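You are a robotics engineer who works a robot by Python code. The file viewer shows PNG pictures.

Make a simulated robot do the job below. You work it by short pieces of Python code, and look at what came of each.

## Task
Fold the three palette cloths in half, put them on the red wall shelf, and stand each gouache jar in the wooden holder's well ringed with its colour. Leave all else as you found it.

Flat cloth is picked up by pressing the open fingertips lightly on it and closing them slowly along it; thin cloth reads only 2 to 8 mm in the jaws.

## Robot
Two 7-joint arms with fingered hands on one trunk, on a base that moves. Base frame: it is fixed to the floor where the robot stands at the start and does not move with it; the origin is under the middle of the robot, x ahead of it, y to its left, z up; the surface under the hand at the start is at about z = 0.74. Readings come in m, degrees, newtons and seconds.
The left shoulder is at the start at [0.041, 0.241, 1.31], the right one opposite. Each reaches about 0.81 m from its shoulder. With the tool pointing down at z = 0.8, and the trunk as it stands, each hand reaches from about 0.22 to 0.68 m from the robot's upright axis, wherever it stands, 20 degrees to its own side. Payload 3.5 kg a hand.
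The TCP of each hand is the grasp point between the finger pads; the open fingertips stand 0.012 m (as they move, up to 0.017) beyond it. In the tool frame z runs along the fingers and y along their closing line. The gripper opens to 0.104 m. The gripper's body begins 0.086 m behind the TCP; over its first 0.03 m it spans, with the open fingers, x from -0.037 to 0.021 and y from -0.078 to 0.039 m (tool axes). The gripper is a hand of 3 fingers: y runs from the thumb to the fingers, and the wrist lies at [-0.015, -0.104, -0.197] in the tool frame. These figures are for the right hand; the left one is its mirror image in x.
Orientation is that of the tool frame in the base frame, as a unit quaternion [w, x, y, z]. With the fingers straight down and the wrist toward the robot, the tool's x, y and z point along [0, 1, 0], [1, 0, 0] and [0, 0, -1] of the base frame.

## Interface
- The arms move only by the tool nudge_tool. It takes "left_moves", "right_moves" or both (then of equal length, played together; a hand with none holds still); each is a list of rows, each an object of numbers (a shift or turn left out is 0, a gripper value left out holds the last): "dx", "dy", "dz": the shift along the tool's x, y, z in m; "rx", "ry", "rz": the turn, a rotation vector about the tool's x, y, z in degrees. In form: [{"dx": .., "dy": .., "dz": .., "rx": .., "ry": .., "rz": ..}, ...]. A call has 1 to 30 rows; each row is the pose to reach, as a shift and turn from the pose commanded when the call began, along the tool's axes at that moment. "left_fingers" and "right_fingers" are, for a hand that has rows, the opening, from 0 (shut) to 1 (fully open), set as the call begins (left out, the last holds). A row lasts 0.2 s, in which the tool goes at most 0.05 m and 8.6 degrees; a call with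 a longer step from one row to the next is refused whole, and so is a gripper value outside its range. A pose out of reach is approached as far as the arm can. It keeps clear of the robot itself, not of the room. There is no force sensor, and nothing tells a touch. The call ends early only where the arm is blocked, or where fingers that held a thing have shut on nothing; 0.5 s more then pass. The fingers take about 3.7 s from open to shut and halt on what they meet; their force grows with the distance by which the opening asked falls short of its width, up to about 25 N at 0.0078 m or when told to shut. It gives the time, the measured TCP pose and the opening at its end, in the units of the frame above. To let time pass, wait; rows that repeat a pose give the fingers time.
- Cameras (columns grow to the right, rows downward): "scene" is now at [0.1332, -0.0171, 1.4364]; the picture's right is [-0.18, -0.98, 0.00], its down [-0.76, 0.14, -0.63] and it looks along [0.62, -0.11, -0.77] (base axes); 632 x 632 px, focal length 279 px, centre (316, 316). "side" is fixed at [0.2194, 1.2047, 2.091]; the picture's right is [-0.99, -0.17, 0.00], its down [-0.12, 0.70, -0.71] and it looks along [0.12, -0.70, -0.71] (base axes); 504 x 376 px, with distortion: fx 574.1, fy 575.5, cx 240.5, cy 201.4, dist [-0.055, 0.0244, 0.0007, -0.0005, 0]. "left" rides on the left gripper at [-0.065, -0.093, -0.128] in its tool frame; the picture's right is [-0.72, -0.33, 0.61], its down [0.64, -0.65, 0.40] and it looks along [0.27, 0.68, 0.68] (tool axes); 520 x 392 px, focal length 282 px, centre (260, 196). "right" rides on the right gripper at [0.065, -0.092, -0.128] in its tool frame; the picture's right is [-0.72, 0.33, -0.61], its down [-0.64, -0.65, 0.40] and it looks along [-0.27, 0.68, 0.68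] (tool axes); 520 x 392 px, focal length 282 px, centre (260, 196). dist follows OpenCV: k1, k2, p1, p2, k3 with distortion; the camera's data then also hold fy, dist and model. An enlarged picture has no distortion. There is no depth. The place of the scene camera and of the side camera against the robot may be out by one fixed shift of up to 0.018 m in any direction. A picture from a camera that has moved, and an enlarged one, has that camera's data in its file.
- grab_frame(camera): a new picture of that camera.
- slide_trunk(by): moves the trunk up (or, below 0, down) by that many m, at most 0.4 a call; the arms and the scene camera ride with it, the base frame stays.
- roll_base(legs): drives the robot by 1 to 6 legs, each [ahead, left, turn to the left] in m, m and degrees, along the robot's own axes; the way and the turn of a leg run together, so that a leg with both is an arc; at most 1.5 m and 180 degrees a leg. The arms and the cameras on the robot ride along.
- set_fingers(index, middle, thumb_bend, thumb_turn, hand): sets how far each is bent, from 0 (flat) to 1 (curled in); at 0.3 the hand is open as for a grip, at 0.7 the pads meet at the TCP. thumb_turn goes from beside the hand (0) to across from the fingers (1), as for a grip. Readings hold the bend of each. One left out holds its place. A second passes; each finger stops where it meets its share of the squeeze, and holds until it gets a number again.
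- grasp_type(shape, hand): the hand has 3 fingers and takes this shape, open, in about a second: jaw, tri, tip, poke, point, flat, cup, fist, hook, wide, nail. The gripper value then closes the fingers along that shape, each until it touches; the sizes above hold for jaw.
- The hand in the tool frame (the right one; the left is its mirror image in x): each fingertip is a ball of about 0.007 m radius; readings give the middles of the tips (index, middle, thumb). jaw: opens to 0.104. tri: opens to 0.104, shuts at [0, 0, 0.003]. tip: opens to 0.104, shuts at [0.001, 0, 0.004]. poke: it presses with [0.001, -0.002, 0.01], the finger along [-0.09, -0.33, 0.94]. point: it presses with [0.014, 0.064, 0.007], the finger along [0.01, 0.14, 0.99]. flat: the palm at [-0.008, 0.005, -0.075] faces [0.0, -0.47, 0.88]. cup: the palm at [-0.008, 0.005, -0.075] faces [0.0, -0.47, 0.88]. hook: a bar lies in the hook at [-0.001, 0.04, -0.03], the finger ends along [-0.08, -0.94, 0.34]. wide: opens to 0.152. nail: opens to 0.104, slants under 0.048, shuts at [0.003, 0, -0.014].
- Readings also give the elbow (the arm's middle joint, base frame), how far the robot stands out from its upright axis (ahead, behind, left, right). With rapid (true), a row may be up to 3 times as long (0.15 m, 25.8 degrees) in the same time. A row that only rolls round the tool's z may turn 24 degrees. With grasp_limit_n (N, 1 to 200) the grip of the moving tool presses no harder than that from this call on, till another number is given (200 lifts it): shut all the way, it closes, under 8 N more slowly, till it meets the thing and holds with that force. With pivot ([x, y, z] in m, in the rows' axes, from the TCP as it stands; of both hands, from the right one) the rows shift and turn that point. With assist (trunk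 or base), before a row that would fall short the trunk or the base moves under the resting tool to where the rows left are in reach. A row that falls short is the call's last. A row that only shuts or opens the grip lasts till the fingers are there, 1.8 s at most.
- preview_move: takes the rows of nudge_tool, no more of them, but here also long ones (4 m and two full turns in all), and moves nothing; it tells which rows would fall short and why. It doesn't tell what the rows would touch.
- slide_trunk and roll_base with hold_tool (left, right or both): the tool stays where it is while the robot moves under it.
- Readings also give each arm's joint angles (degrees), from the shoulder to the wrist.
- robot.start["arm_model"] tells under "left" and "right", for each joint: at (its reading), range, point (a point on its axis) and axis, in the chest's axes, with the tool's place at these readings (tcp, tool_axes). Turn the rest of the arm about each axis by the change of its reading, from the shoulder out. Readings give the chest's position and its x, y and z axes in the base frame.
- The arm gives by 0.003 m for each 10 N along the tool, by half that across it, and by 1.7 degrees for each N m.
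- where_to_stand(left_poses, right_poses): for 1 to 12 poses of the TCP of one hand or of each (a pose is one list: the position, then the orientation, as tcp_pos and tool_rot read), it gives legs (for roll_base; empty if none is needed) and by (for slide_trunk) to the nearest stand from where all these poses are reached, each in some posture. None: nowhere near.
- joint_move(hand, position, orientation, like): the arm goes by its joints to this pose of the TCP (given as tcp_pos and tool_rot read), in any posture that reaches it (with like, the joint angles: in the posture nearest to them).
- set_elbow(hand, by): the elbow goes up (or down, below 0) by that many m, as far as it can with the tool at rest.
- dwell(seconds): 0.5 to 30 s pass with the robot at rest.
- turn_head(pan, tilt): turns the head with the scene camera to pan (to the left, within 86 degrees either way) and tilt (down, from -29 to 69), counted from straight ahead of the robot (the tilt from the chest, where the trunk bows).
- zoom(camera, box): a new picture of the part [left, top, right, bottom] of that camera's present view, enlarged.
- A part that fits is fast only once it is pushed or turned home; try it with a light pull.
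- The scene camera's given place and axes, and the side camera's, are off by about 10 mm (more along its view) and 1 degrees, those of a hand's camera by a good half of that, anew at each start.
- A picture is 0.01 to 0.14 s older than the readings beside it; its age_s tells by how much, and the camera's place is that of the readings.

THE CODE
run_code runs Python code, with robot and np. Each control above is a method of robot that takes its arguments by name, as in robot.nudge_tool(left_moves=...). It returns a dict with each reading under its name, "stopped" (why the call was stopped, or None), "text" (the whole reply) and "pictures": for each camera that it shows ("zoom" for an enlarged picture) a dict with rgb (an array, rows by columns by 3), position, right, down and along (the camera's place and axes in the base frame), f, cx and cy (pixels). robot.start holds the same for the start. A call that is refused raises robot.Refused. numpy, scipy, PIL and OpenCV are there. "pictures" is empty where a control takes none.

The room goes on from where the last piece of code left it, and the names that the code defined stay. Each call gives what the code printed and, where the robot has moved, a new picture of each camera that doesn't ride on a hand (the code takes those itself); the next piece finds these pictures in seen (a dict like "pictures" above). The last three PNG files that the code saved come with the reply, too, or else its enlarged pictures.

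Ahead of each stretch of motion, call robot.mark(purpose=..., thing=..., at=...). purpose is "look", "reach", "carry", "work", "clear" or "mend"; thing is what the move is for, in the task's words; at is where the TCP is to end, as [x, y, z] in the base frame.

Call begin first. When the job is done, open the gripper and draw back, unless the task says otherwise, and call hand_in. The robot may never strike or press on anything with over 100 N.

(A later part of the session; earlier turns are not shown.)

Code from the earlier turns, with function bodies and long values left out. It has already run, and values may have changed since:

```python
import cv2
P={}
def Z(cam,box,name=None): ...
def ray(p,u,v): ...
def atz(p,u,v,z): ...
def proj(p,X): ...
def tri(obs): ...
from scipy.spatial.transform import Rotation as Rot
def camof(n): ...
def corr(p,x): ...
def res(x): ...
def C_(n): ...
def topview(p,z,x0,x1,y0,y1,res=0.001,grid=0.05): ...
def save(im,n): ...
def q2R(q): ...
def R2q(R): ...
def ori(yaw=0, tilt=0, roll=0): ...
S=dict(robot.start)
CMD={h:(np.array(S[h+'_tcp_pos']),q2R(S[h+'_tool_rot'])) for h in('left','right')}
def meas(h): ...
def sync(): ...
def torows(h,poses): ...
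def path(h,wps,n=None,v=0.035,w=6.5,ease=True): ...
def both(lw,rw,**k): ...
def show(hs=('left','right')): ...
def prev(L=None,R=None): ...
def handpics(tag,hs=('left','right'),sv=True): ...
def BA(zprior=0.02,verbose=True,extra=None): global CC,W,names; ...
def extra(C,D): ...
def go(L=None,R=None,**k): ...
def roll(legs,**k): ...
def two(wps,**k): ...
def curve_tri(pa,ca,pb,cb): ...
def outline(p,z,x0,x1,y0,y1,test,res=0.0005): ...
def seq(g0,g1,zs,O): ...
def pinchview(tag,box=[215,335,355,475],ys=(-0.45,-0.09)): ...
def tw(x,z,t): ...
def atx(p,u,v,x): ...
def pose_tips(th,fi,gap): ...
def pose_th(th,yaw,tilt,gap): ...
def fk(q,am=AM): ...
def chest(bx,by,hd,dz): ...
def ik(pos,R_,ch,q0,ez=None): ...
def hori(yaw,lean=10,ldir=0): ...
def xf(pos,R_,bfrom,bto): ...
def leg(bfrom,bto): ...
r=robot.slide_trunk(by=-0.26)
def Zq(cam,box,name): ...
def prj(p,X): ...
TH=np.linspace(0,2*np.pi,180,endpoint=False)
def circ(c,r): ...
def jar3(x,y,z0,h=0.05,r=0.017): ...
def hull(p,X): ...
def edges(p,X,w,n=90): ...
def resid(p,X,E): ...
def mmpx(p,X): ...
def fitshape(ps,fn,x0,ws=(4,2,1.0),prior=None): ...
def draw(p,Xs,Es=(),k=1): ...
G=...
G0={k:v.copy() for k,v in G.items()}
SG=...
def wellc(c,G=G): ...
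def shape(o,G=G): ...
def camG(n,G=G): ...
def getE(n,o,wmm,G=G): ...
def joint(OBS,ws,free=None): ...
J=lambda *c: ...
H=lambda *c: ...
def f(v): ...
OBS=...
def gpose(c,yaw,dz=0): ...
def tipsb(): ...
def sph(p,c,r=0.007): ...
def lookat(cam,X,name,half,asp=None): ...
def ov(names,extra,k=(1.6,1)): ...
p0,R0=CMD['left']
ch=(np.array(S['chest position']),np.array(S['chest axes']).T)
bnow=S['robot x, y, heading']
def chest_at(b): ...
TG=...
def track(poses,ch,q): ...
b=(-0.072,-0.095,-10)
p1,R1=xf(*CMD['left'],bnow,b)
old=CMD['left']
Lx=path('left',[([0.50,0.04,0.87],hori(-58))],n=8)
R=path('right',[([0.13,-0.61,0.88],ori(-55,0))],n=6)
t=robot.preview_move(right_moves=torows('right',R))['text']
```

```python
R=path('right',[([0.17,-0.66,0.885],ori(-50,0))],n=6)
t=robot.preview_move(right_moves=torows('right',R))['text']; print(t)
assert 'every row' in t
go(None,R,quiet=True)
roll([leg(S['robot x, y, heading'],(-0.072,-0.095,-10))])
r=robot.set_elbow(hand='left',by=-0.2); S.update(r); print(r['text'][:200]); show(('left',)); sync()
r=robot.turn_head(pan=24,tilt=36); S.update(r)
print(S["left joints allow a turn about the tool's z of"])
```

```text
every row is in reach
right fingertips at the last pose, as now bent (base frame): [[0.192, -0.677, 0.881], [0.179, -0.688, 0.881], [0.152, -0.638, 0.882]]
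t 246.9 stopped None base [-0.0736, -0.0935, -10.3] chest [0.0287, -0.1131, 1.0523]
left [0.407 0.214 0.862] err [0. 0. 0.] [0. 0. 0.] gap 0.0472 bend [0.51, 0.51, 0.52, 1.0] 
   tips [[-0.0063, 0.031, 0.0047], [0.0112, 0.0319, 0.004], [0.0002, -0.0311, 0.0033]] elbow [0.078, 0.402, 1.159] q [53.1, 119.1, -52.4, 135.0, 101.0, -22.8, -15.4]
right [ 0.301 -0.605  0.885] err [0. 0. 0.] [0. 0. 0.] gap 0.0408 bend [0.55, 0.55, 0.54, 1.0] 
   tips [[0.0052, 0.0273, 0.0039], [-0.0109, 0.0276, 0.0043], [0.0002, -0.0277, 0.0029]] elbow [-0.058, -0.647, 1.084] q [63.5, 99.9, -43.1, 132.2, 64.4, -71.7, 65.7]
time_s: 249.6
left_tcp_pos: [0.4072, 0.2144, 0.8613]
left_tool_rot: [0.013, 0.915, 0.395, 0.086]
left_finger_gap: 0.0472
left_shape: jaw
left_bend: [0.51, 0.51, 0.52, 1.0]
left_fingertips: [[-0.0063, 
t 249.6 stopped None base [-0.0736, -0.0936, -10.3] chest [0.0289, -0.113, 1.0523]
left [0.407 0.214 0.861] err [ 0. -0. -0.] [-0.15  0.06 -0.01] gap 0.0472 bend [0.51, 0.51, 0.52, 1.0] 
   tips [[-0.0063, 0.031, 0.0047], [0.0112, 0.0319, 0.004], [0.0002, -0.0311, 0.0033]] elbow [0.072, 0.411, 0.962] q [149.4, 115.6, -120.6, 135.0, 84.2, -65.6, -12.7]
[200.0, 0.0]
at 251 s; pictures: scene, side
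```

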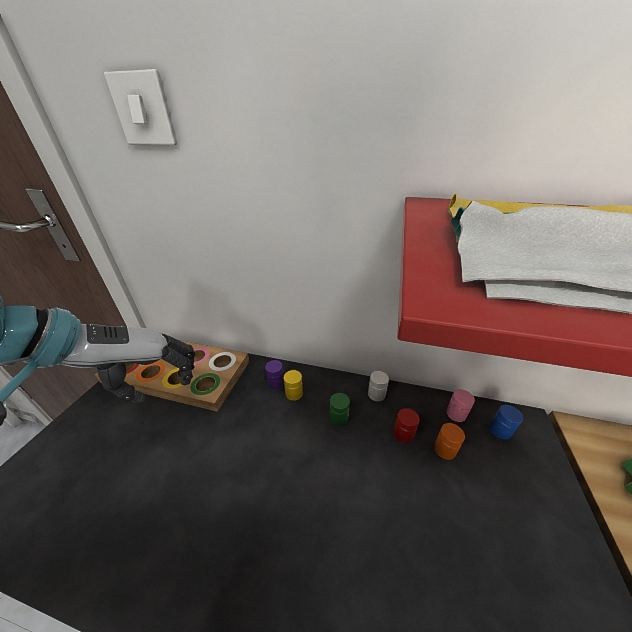

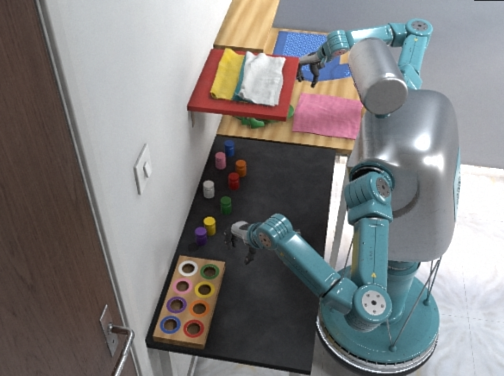

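```python
Zq('scene',[245,330,405,490],'c_j7a'); Zq('scene',[380,340,540,500],'c_j7b'); Zq('scene',[110,300,270,460],'c_h7')
# old views of the yellow jar no longer hold
for n in OBS: OBS[n]=[o for o in OBS[n] if o!=('J','yellow')]
G['yellow']=np.array([0.5305,0.052])
_camG=camG
G['cam_scene7']=G['cam_scene6'].copy(); G0['cam_scene7']=G['cam_scene6'].copy(); SG['cam_scene7']=[0.004]*6
OLD6={'c_j6a','c_j6b','c_h6'}
def camG(n,G=G):
    k='cam_left' if n.startswith('left') else 'cam_side' if n.startswith('s_') else 'cam_scene6' if n in OLD6 else 'cam_scene7'
    p=P[n]; q=corr({kk:p[kk] for kk in ('position','right','down','along','f','cx','cy','rgb')},G[k])
    if 'lab' in p: q['lab']=p['lab']
    return q
O7={'c_j7a':J('yellow','purple','green','white'),'c_j7b':J('red','orange','pink','blue'),'c_h7':H('green','white','orange','yellow')}
joint(O7,(4,2,1),free=['cam_scene7','yellow']); print(G['cam_scene7']-G0['cam_scene7'],np.round(G['yellow'],4))
save(np.hstack([draw(camG(n),[shape(o) for o in O7[n]]) for n in ['c_j7a','c_h7']]),'o1')
def chs(): return (np.array(S['chest position']),np.array(S['chest axes']).T)
tgt=(np.array([0.50,0.055,0.875]),hori(-75))
qg,e,pts_,_=ik(*tgt,chs(),np.array([60,55,-40,115,70,-65,0.]),ez=0.93); print(qg,e,pts_[3])
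q0=np.array(S['left_joint angles']); cp,cR=chs()
for u in np.linspace(0,1,7):
    p_,Rm,pts_,_=fk(q0+(qg-q0)*u); print(np.round(u,2),cp+cR@p_,'elb',cp+cR@pts_[3],'z',cR@Rm[:,2])
```

```text
c_j7a 239 med mm 0.07
c_j7b 240 med mm 0.07
c_h7 219 med mm 0.06
[-0.    -0.001  0.    -0.001  0.     0.   ] [0.53  0.053]
[ 60.046  54.321 -24.924 113.644  82.671 -81.313 -26.278] 2.4821131466924796e-07 [0.277 0.328 0.93 ]
0.0 [0.407 0.214 0.861] elb [0.072 0.411 0.963] z [ 0.166  0.045 -0.985]
0.17 [0.426 0.242 0.885] elb [0.1   0.422 1.016] z [ 0.175  0.246 -0.953]
0.33 [0.454 0.232 0.907] elb [0.145 0.418 1.048] z [ 0.213  0.356 -0.91 ]
0.5 [0.48  0.192 0.916] elb [0.196 0.404 1.053] z [ 0.261  0.371 -0.891]
0.67 [0.497 0.139 0.911] elb [0.242 0.382 1.032] z [ 0.285  0.302 -0.91 ]
0.83 [0.502 0.089 0.897] elb [0.271 0.356 0.988] z [ 0.258  0.17  -0.951]
1.0 [0.5   0.055 0.875] elb [0.277 0.328 0.93 ] z [ 0.174  0.    -0.985]
at 251 s; pictures: o1.png
```

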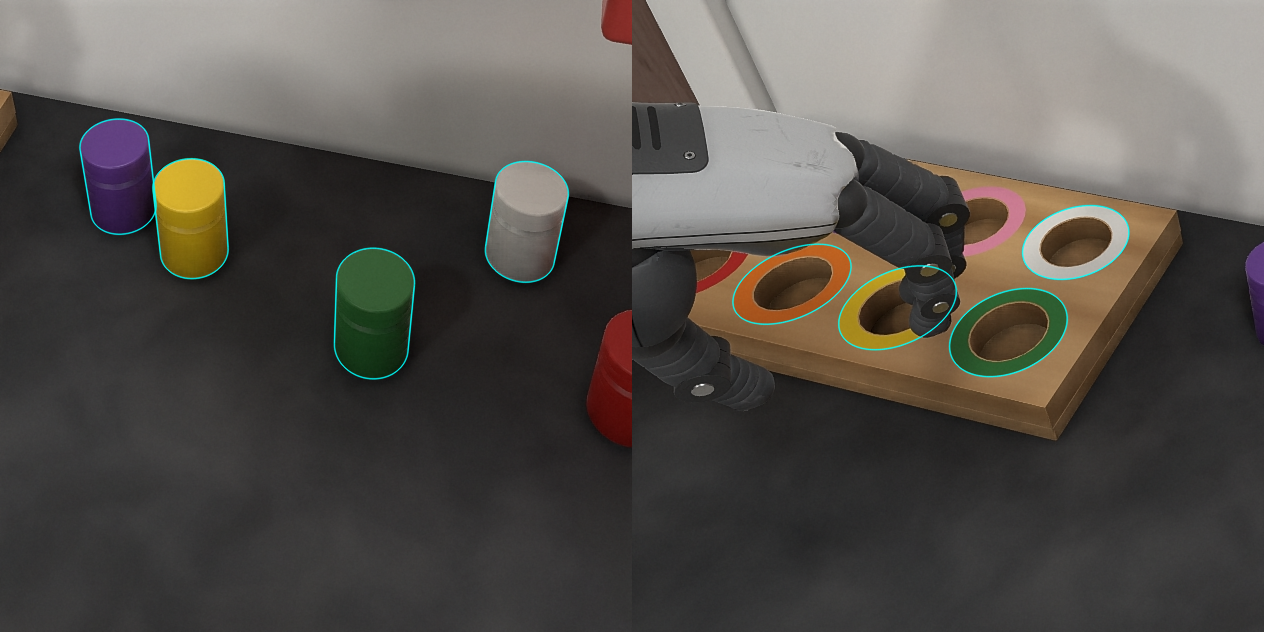

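```python
robot.mark(purpose='reach',thing='yellow gouache jar',at=[0.53,0.053,0.785])
tgt=(np.array([0.515,0.055,0.865]),hori(-42))
qg,e,pts_,_=ik(*tgt,chs(),np.array([60,55,-40,115,70,-65,0.]),ez=0.93); print(qg,e,pts_[3])
for u in np.linspace(0,1,5):
    p_,Rm,pts_,_=fk(q0+(qg-q0)*u); print(np.round(u,2),cp+cR@p_,'elb',cp+cR@pts_[3])
r=robot.joint_move(hand='left',position=[float(v) for v in tgt[0]],orientation=[float(v) for v in R2q(tgt[1])],like=[float(v) for v in qg]); S.update(r); CMD['left']=tgt; show(('left',))
print(S["left joints allow a turn about the tool's z of"])
lookat('left',[*G['yellow'],0.775],'leftp_y2',90)
save(ov(['leftp_y2'],[shape(('J','yellow')),shape(('J','purple'))]),'o1')
```

```text
[ 56.518  57.509 -28.61  123.808  59.261 -74.917  13.609] 1.6255850709453886e-07 [0.263 0.34  0.93 ]
0.0 [0.407 0.214 0.861] elb [0.072 0.411 0.963]
0.25 [0.441 0.24  0.891] elb [0.117 0.422 1.033]
0.5 [0.483 0.191 0.905] elb [0.189 0.407 1.051]
0.75 [0.508 0.111 0.893] elb [0.248 0.376 1.011]
1.0 [0.515 0.055 0.865] elb [0.263 0.34  0.93 ]
t 254.2 stopped None base [-0.0736, -0.0936, -10.3] chest [0.0285, -0.113, 1.0527]
left [0.515 0.055 0.865] err [ 0.  0. -0.] [-0.05  0.19  0.24] gap 0.0472 bend [0.51, 0.51, 0.52, 1.0] 
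   tips [[-0.0063, 0.031, 0.0047], [0.0112, 0.0319, 0.004], [0.0002, -0.0311, 0.0033]] elbow [0.263, 0.339, 0.929] q [56.3, 57.2, -28.3, 123.6, 59.1, -75.2, 13.6]
[200.0, 0.0]
at 254 s; pictures: scene, side, o1.png
```

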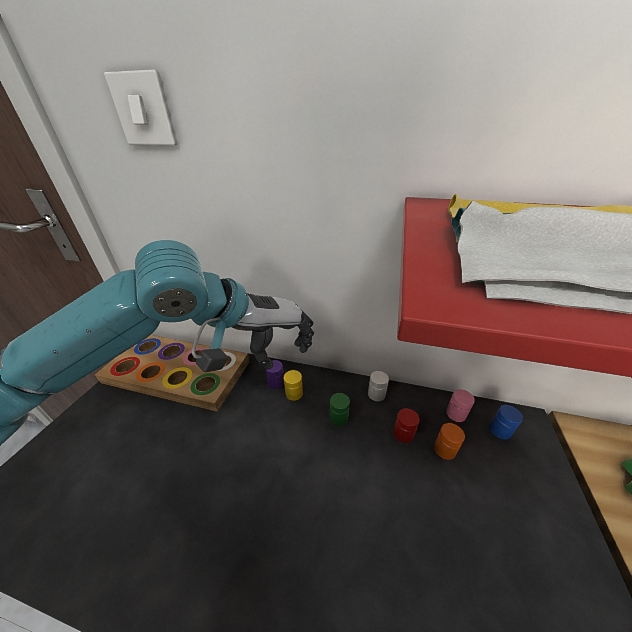

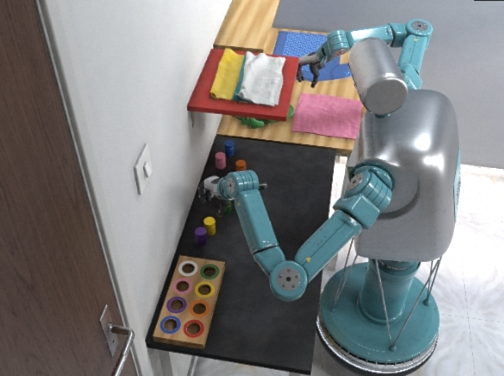

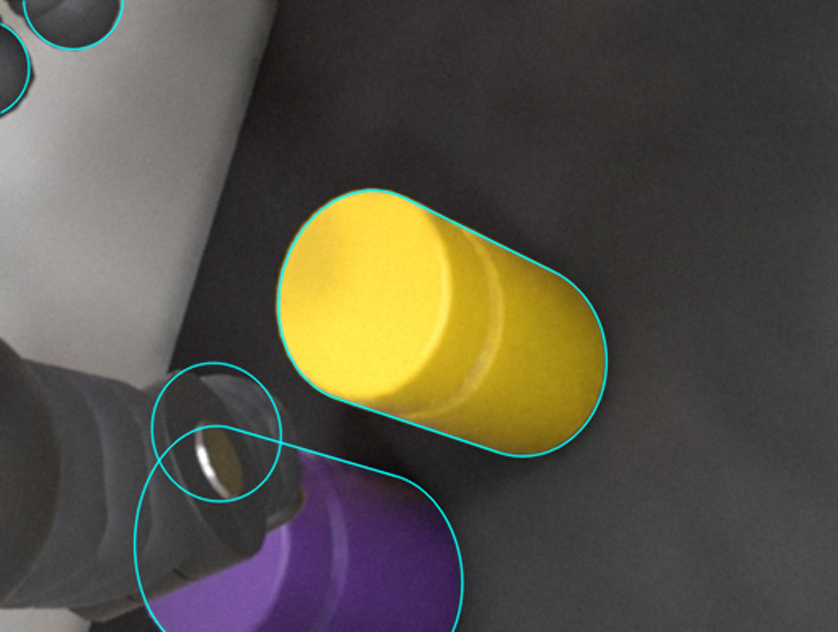

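```python
def qn(): return np.array(S['left_joint angles'])
qa=qn()
go(path('left',[gpose('yellow',-42,0.05),gpose('yellow',-42,0.028)],n=5),None)
assert np.abs(qn()-qa).max()<25
lookat('left',[*G['yellow'],0.775],'leftp_y3',90)
go(path('left',[gpose('yellow',-42)],n=4),None)
lookat('left',[*G['yellow'],0.775],'leftp_y4',90); lookat('scene',[*G['yellow'],0.775],'c_p_y4',45)
save(ov(['leftp_y4','c_p_y4'],[shape(('J','yellow'))]),'o1'); print(tipsb())
```

```text
t 255.6 stopped None base [-0.0736, -0.0936, -10.3] chest [0.0286, -0.1129, 1.0527]
left [0.527 0.052 0.815] err [ 0.     0.    -0.001] [-0.04  0.19  0.09] gap 0.0472 bend [0.51, 0.51, 0.52, 1.0] 
   tips [[-0.0063, 0.031, 0.0047], [0.0112, 0.0319, 0.004], [0.0002, -0.0311, 0.0033]] elbow [0.254, 0.335, 0.91] q [50.8, 55.5, -30.9, 120.0, 53.4, -68.5, 11.4]
t 256.7 stopped None base [-0.0736, -0.0936, -10.3] chest [0.0285, -0.1129, 1.0527]
left [0.527 0.052 0.787] err [ 0.  0. -0.] [0.01 0.09 0.09] gap 0.0472 bend [0.51, 0.51, 0.52, 1.0] 
   tips [[-0.0063, 0.031, 0.0047], [0.0112, 0.0319, 0.004], [0.0002, -0.0311, 0.0033]] elbow [0.246, 0.335, 0.901] q [47.2, 55.1, -31.9, 118.8, 50.5, -64.6, 10.8]
[[0.546 0.026 0.786]
 [0.559 0.039 0.789]
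 [0.505 0.073 0.78 ]]
at 257 s; pictures: scene, side, o1.png
```

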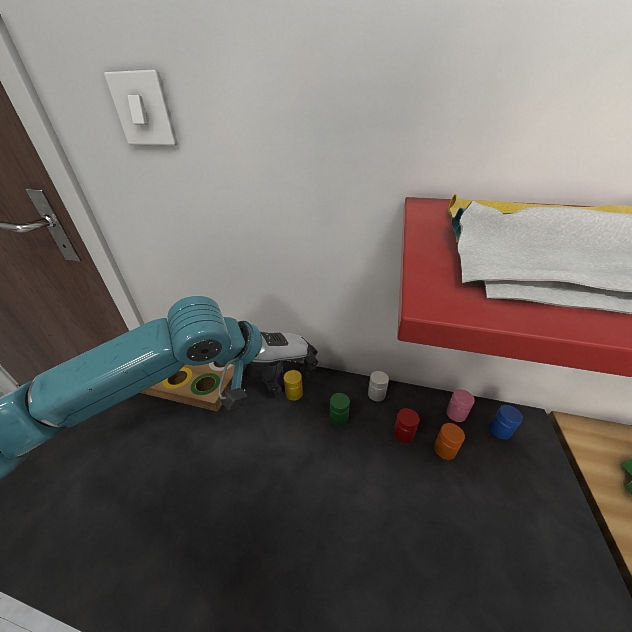

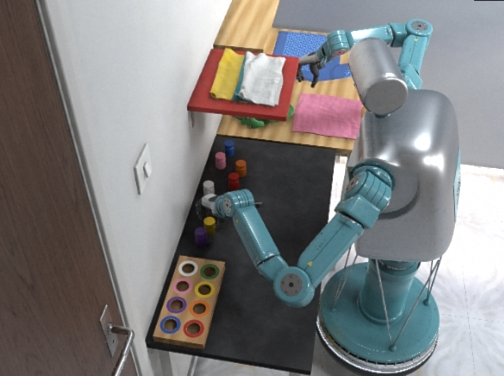

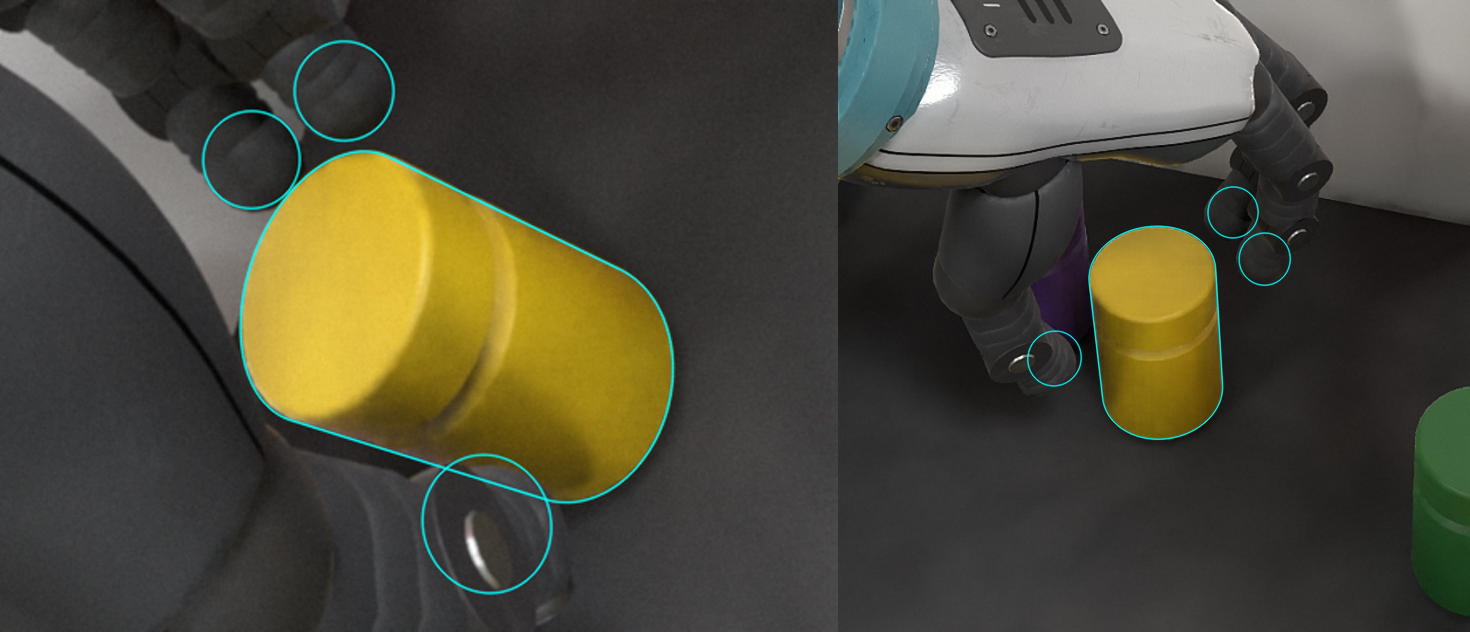

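```python
ZG=0.7825
go(path('left',[gpose('yellow',-42)],n=1)*1+[gpose('yellow',-42)]*4,None,lf=0.0,grasp_limit_n=8)
def jarT(v,tcp):
    # jar in the world from 5 numbers: top-centre x,y, bottom-centre x,y, dz
    z0,h,r=G['jar']; a=np.array([v[0],v[1],z0+h+v[4]]); b=np.array([v[2],v[3],z0+v[4]])
    ax=(a-b)/np.linalg.norm(a-b); e1=np.cross([0,1,0],ax); e1/=np.linalg.norm(e1); e2=np.cross(ax,e1)
    C=r*(np.cos(TH)[:,None]*e1+np.sin(TH)[:,None]*e2); return np.r_[a+C,b+C]
def fitjar(names,v0,prior=(0.004,0.004,0.004,0.004,0.002)):
    ps=[camG(n) for n in names]
    v,med,fr,Es=fitshape(ps,lambda v:jarT(v,None),np.array(v0,float),ws=(3,1.5,0.8),prior=prior)
    return v,med,fr
lookat('left',[*G['yellow'],0.775],'leftg_y',90); lookat('scene',[*G['yellow'],0.775],'c_g_y',45)
v,med,fr=fitjar(['leftg_y','c_g_y'],[*G['yellow'],*G['yellow'],0]); print(np.round((v-[*G['yellow'],*G['yellow'],0])*1000,2),med,fr)
save(ov(['leftg_y','c_g_y'],[jarT(v,None)]),'o1'); print(np.round(tipsb(),4))
```

```text
t 258.2 stopped None base [-0.0736, -0.0936, -10.3] chest [0.0286, -0.1129, 1.0527]
left [0.527 0.051 0.786] err [ 0.  0. -0.] [-0.04  0.19  0.09] gap 0.0264 bend [0.6, 0.59, 0.61, 1.0] 
   tips [[-0.0063, 0.021, 0.0039], [0.0107, 0.0208, 0.0035], [0.0005, -0.0193, 0.0025]] elbow [0.246, 0.335, 0.9] q [47.0, 55.0, -32.0, 118.7, 50.3, -64.4, 10.8]
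[-1.5   0.09  0.12 -0.61  0.71] 0.05854894072486973 0.9358974358974359
[[0.539 0.033 0.784]
 [0.55  0.046 0.786]
 [0.514 0.065 0.781]]
at 258 s; pictures: scene, side, o1.png
```

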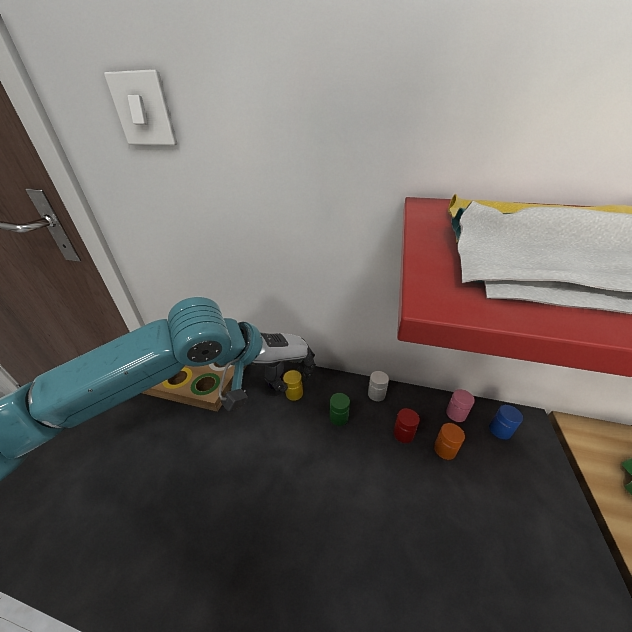

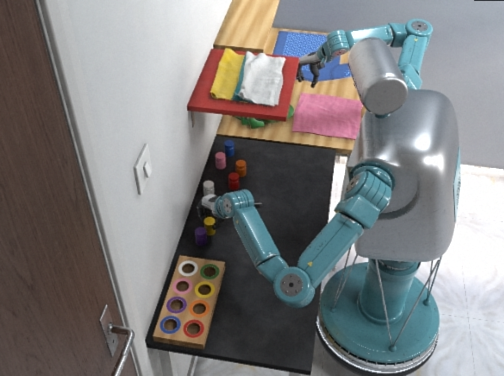

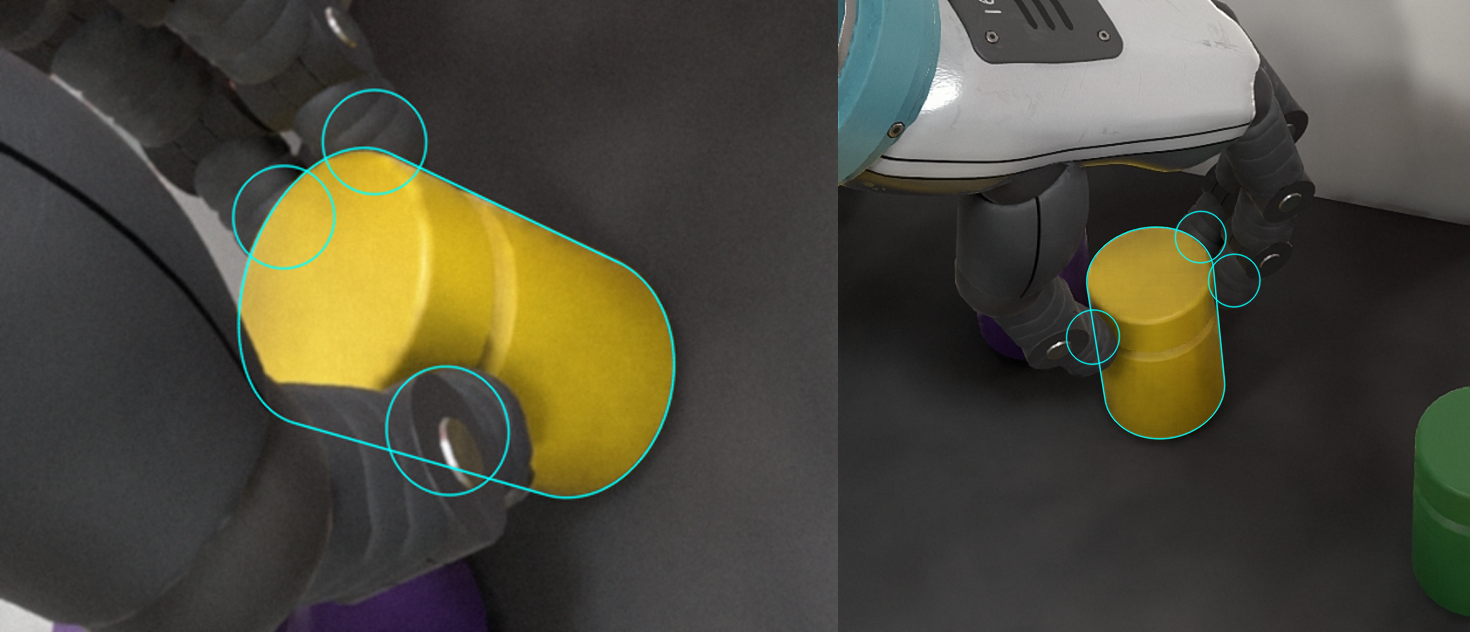

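```python
def inhand(v):
    z0,h,r=G['jar']; p_,R_=meas('left')
    return R_.inv().apply(np.array([v[0],v[1],z0+h+v[4]])-p_), R_.inv().apply(np.array([v[2],v[3],z0+v[4]])-p_)
def v_of(IH):
    p_,R_=meas('left'); a=p_+R_.apply(IH[0]); b=p_+R_.apply(IH[1]); return np.array([a[0],a[1],b[0],b[1],b[2]-G['jar'][0]])
def ppose(IH,xy,zb,yaw):
    R_=hori(yaw); ax=R_.apply(IH[0]-IH[1]); ax/=np.linalg.norm(ax); c=np.cross(ax,[0,0,1])
    R_=Rot.from_rotvec(c/max(np.linalg.norm(c),1e-9)*np.arcsin(np.linalg.norm(c)))*R_
    return (np.array([xy[0],xy[1],zb])-R_.apply(IH[1]),R_)
def checkwell(c,IH,tag,scene=True):
    w=wellc(c); v0=v_of(IH)
    nl,ns='leftw_'+tag,'c_w_'+tag
    lookat('left',w+[0,0,0.02],nl,100); lookat('scene',w+[0,0,0.02],ns,42)
    names=[nl,ns] if scene else [nl]
    out={}
    for n in [nl,ns]:
        x,med,fr,Es=fitshape([camG(n)],lambda u:circ([u[0],u[1],w[2]],G['hold'][5]),w[:2],ws=(2.5,1.2,0.7),prior=(0.004,0.004)); out[n]=x
        print(n,'ring off mm',np.round((x-w[:2])*1000,2),round(med,2),round(fr,2))
    v,med,fr=fitjar(names,v0); print('jar vs expected mm',np.round((v-v0)*1000,2),round(med,2),round(fr,2))
    print('top-well',np.round((v[:2]-w[:2])*1000,2),'bottom-well',np.round((v[2:4]-w[:2])*1000,2),'bottom z',round(G['jar'][0]+v[4],4))
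    ims=[]
    for n in [nl,ns]:
        im=draw(camG(n),[jarT(v,None),circ([*out[n],w[2]],G['hold'][5])]); ims.append(cv2.resize(im,(int(im.shape[1]*632/im.shape[0]),632),interpolation=cv2.INTER_CUBIC))
    save(np.hstack(ims),'o1')
    return v,out[nl],out[ns]
IH=inhand(v); print(IH)
w=wellc('yellow'); robot.mark(purpose='carry',thing='yellow gouache jar',at=[float(w[0]),float(w[1]),0.79])
p0,R0=CMD['left']
L=path('left',[(p0+[0,0,0.025],R0),(p0+[-0.008,0.008,0.068],R0),ppose(IH,w[:2]+[0.002,-0.03],0.815,-42),ppose(IH,w,0.797,-42),ppose(IH,w,0.777,-42)],v=0.026)
print(len(L)); track(L[::3],chs(),qn())
go(L,None)
v,rl,rs=checkwell('yellow',IH,'y1')
```

```text
(array([ 0.003,  0.001, -0.006]), array([-0.002, -0.004,  0.042]))
17
[ 47.  55. -32. 119.  51. -65.  11.] step 0.0 elb [0.247 0.335 0.901]
[ 54.  57. -29. 122.  57. -72.  12.] step 7.0 elb [0.259 0.339 0.922]
[ 48.  64. -22. 123.  64. -70.   8.] step 8.0 elb [0.232 0.366 0.941]
[ 24.  67.   7. 119.  75. -70.  -7.] step 29.0 elb [0.182 0.388 0.939]
[ 13.  63.  26. 111.  81. -78. -24.] step 19.0 elb [0.157 0.386 0.918]
[  9.  59.  30. 106.  81. -77. -33.] step 9.0 elb [0.142 0.38  0.9  ]
t 262.6 stopped None base [-0.0736, -0.0936, -10.3] chest [0.029, -0.113, 1.0516]
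left [0.493 0.285 0.819] err [0.001 0.    0.   ] [ 0.23 -0.05 -0.02] gap 0.0252 bend [0.6, 0.59, 0.61, 1.0] 
   tips [[-0.0061, 0.0204, 0.0036], [0.0107, 0.0208, 0.0035], [-0.0004, -0.02, 0.0025]] elbow [0.14, 0.414, 1.1] q [42.2, 103.2, -44.3, 106.2, 120.9, -30.7, -43.1]
leftw_y1 ring off mm [-0.12 -0.21] 0.09 0.97
c_w_y1 ring off mm [-0.01 -0.07] 0.07 1.0
jar vs expected mm [ 0.19  0.71  0.15  0.61 -0.77] 0.09 0.9
top-well [0.69 0.69] bottom-well [0.69 0.78] bottom z 0.7764
at 263 s; pictures: scene, side, o1.png
```

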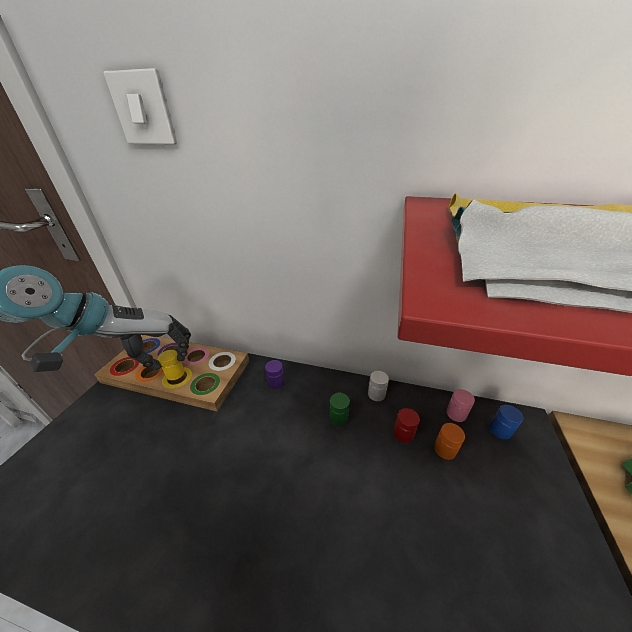

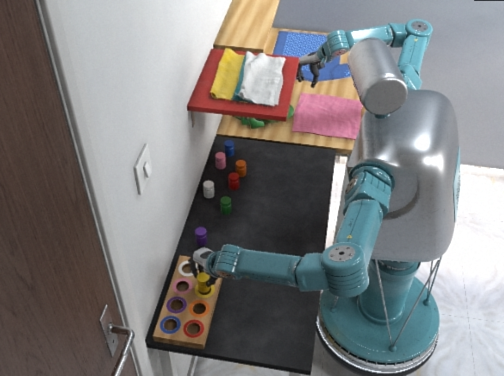

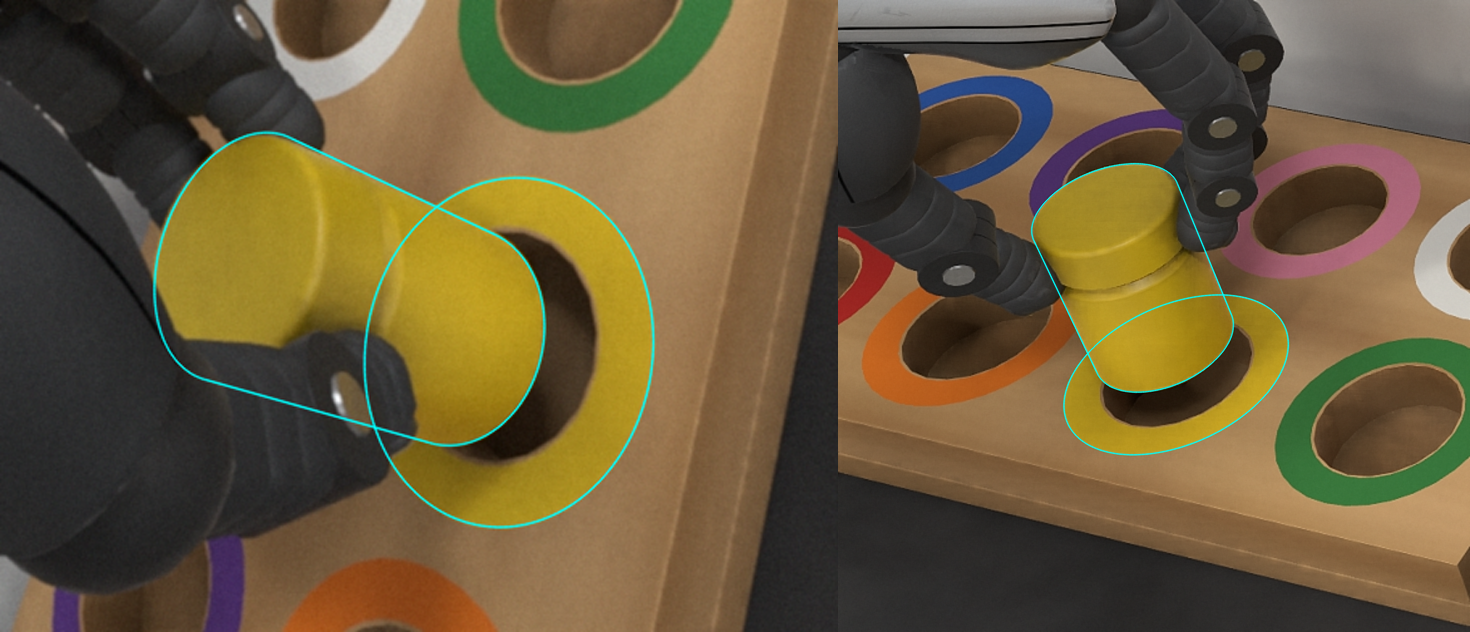

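```python
def insert(c,v,ring,yaw,zb=0.7500):
    IH2=inhand(v); p_,R_=meas('left'); e=CMD['left'][0]-p_   # standing offset of the arm
    Rc=CMD['left'][1]; dR=Rc*R_.inv()
    def pp(z):
        a,Rr_=ppose(IH2,ring,z,yaw); return (a+e*[1,1,0],dR*Rr_)
    z1=G['jar'][0]+v[4]
    L=path('left',[pp(z1-0.004),pp(0.764),pp(zb)],n=7); qa=qn()
    go(L,None); print('dq',np.round(qn()-qa))
    return IH2
IH=insert('yellow',v,(rl+rs)/2,-42)
v,rl,rs=checkwell('yellow',IH,'y2')
```

```text
t 264.5 stopped None base [-0.0736, -0.0936, -10.3] chest [0.0287, -0.1132, 1.0517]
left [0.493 0.284 0.795] err [ 0.    -0.     0.002] [ 0.27 -0.21  0.1 ] gap 0.0252 bend [0.6, 0.6, 0.61, 1.0] 
   tips [[-0.0061, 0.0204, 0.0036], [0.0107, 0.0208, 0.0035], [-0.0004, -0.02, 0.0025]] elbow [0.145, 0.415, 1.089] q [41.2, 101.3, -46.6, 105.7, 119.9, -27.6, -44.3]
dq [-1. -2. -2. -0. -1.  3. -1.]
leftw_y2 ring off mm [ 0.61 -0.24] 0.06 1.0
c_w_y2 ring off mm [0.57 0.06] 0.05 0.95
jar vs expected mm [ 0.04 -0.08  0.73  0.58  0.7 ] 0.16 0.88
top-well [-0.09 -0.28] bottom-well [0.73 0.42] bottom z 0.753
at 265 s; pictures: scene, side, o1.png
```

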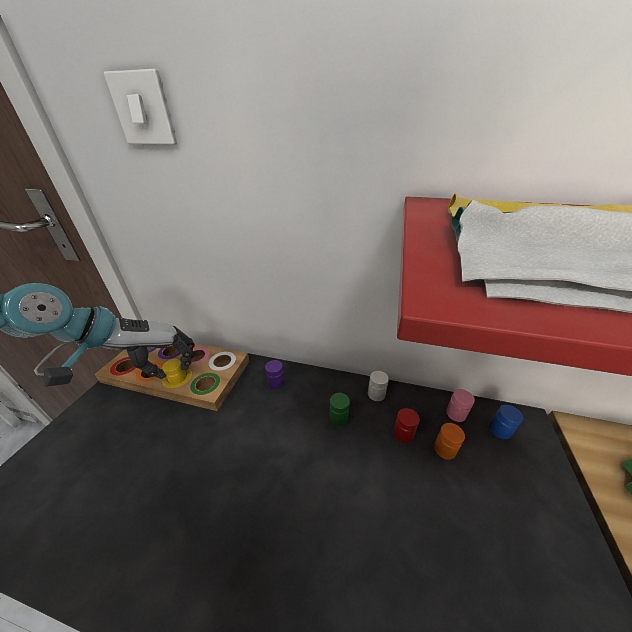

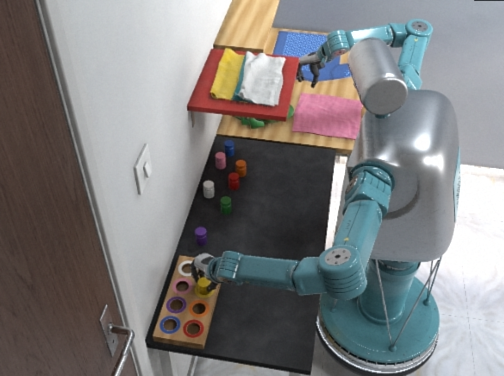

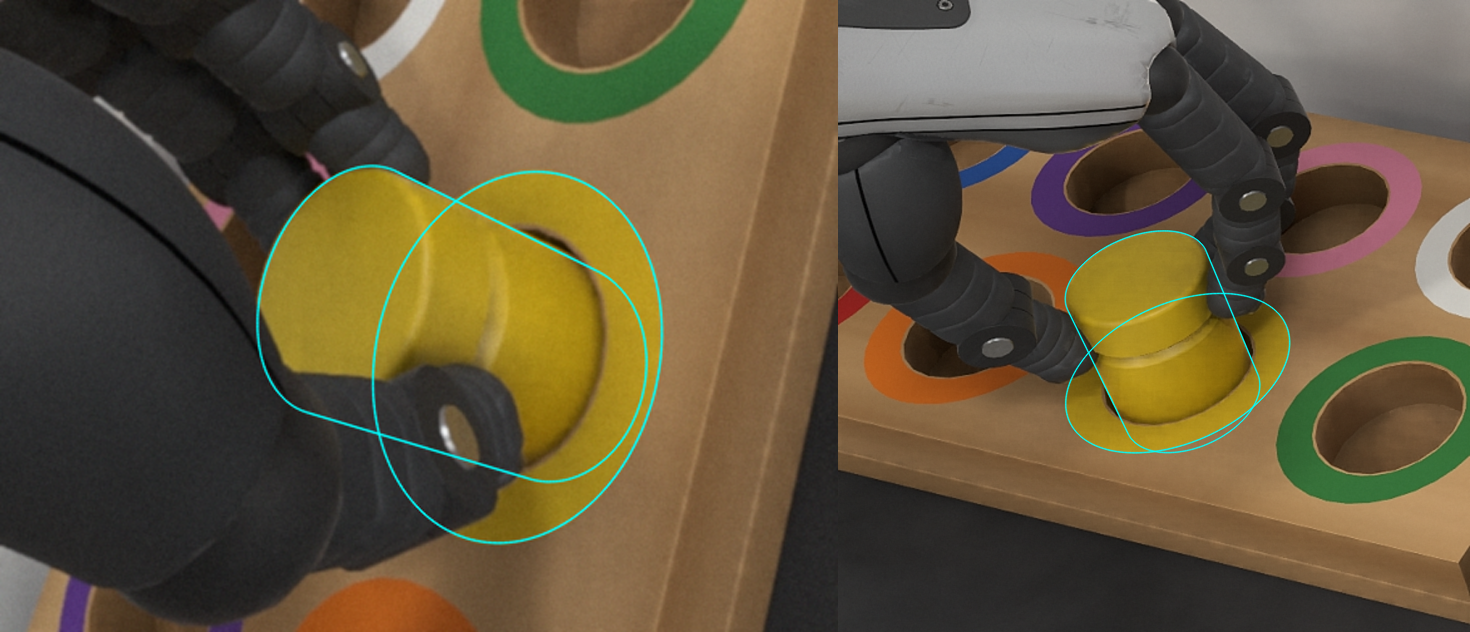

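```python
w=wellc('green')+[0.0006,0,0]
lookat('scene',w,'c_wg',20); q=camG('c_wg')
x,med,fr,Es=fitshape([q],lambda u:circ([u[0],u[1],w[2]],u[2]),[w[0],w[1],0.0278],ws=(1.5,0.7)); print('ring',np.round(x*1000,2),np.round(wellc('green')*1000,2))
im=np.clip(q['rgb'].astype(float)*2.0,0,255).astype('u1'); q2=dict(q); q2['rgb']=im
save(np.hstack([im,draw(q2,[circ([x[0],x[1],w[2]-d],0.018) for d in (0,0.012,0.015,0.018)])]),'o1')
```

```text
ring [494.28 222.59  27.9 ] [493.64 222.42 765.97]
at 265 s; pictures: o1.png
```

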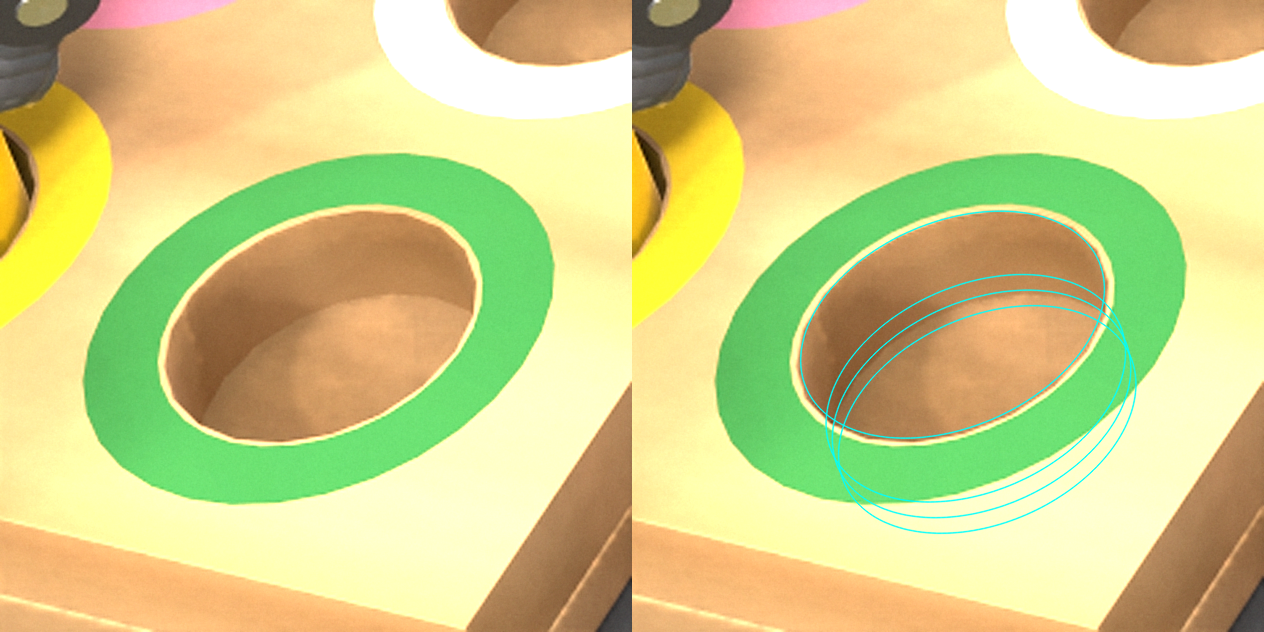

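```python
OPEN=0.47
def release_rows(dz=0.04):
    p0,R0=CMD['left']; p0=p0+[0,0,0.001]
    return [(p0,R0)]*3,[(p0+[0,0,0.012],R0),(p0+[0,0,dz],R0)]
def leave_to(c_done,c_next,yaw,via,v=0.03):
    p0,R0=CMD['left']
    robot.mark(purpose='clear',thing=c_done+' gouache jar',at=[float(x) for x in p0+[0,0,0.04]])
    go([(p0+[0,0,0.001],R0)]*2,None,lf=OPEN,quiet=True)
    assert S['left_finger_gap']>0.042, S['left_finger_gap']
    robot.mark(purpose='reach',thing=c_next+' gouache jar',at=[float(G[c_next][0]),float(G[c_next][1]),0.786])
    L=path('left',[(p0+[0,0,0.015],R0),(p0+[0,0,0.042],R0)]+via+[gpose(c_next,yaw,0.03)],v=v)
    t=robot.preview_move(left_moves=torows('left',L))['text']; assert 'every row' in t,t
    go(L,None)
def fitpick(c,tag,show_=True):
    nl,ns='leftp_'+tag,'c_p_'+tag
    lookat('left',[*G[c],0.77],nl,90); lookat('scene',[*G[c],0.77],ns,45)
    res=[]
    for n in (nl,ns):
        x,med,fr,Es=fitshape([camG(n)],lambda u:jar3(u[0],u[1],*G['jar']),G[c],ws=(3,1.5,0.8),prior=(0.004,0.004)); res.append((x,fr))
        print(n,'off mm',np.round((x-G[c])*1000,2),round(med,2),round(fr,2))
    save(ov([nl,ns],[jar3(*res[0][0],*G['jar'])]),'o0')
    return res
leave_to('yellow','purple',-58,[(np.array([0.505,0.22,0.85]),hori(-47)),gpose('purple',-58,0.055)])
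res=fitpick('purple','pu')
lookat('scene',wellc('yellow'),'c_hy',45)
```

```text
Traceback (most recent call last):
  File "code128", line 23, in <module>
    leave_to('yellow','purple',-58,[(np.array([0.505,0.22,0.85]),hori(-47)),gpose('purple',-58,0.055)])
    ~~~~~~~~^^^^^^^^^^^^^^^^^^^^^^^^^^^^^^^^^^^^^^^^^^^^^^^^^^^^^^^^^^^^^^^^^^^^^^^^^^^^^^^^^^^^^^^^^^^
  File "code128", line 9, in leave_to
    assert S['left_finger_gap']>0.042, S['left_finger_gap']
           ^^^^^^^^^^^^^^^^^^^^^^^^^^
AssertionError: 0.038
at 265 s; pictures: scene, side
```

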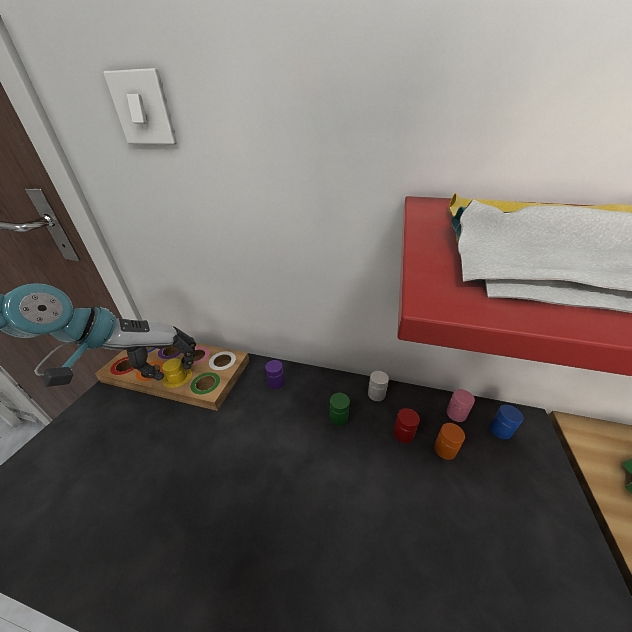

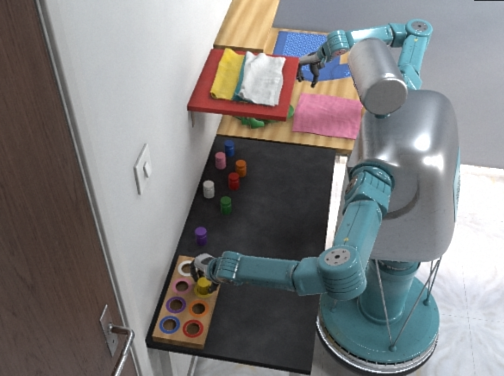

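```python
def leave_to(c_done,c_next,yaw,via,v=0.03,opened=False,hov=0.03):
    p0,R0=CMD['left']
    if not opened:
        robot.mark(purpose='clear',thing=c_done+' gouache jar',at=[float(x) for x in p0+[0,0,0.04]])
        go([(p0+[0,0,0.001],R0)]*2,None,lf=OPEN,quiet=True)
        assert S['left_finger_gap']>0.033, S['left_finger_gap']
    robot.mark(purpose='reach',thing=c_next+' gouache jar',at=[float(G[c_next][0]),float(G[c_next][1]),0.786])
    L=path('left',[(p0+[0,0,0.015],R0),(p0+[0,0,0.042],R0)]+via+[gpose(c_next,yaw,hov)],v=v)
    t=robot.preview_move(left_moves=torows('left',L))['text']; assert 'every row' in t,t
    go(L,None)
leave_to('yellow','purple',-58,[(np.array([0.505,0.22,0.85]),hori(-47)),gpose('purple',-58,0.055)],opened=True)
res=fitpick('purple','pu')
```

```text
t 268.4 stopped None base [-0.0736, -0.0936, -10.3] chest [0.029, -0.113, 1.0516]
left [0.544 0.096 0.816] err [ 0.    -0.001 -0.   ] [-0.09 -0.16  0.28] gap 0.048 bend [0.52, 0.51, 0.51, 1.0] 
   tips [[-0.0054, 0.0313, 0.0037], [0.0112, 0.0318, 0.0037], [0.0007, -0.0328, 0.0038]] elbow [0.248, 0.353, 0.934] q [53.0, 61.1, -29.9, 108.6, 75.3, -63.4, -18.9]
leftp_pu off mm [-0.06 -0.07] 0.05 0.96
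c_p_pu off mm [0.11 0.07] 0.06 1.0
at 268 s; pictures: scene, side, o0.png
```

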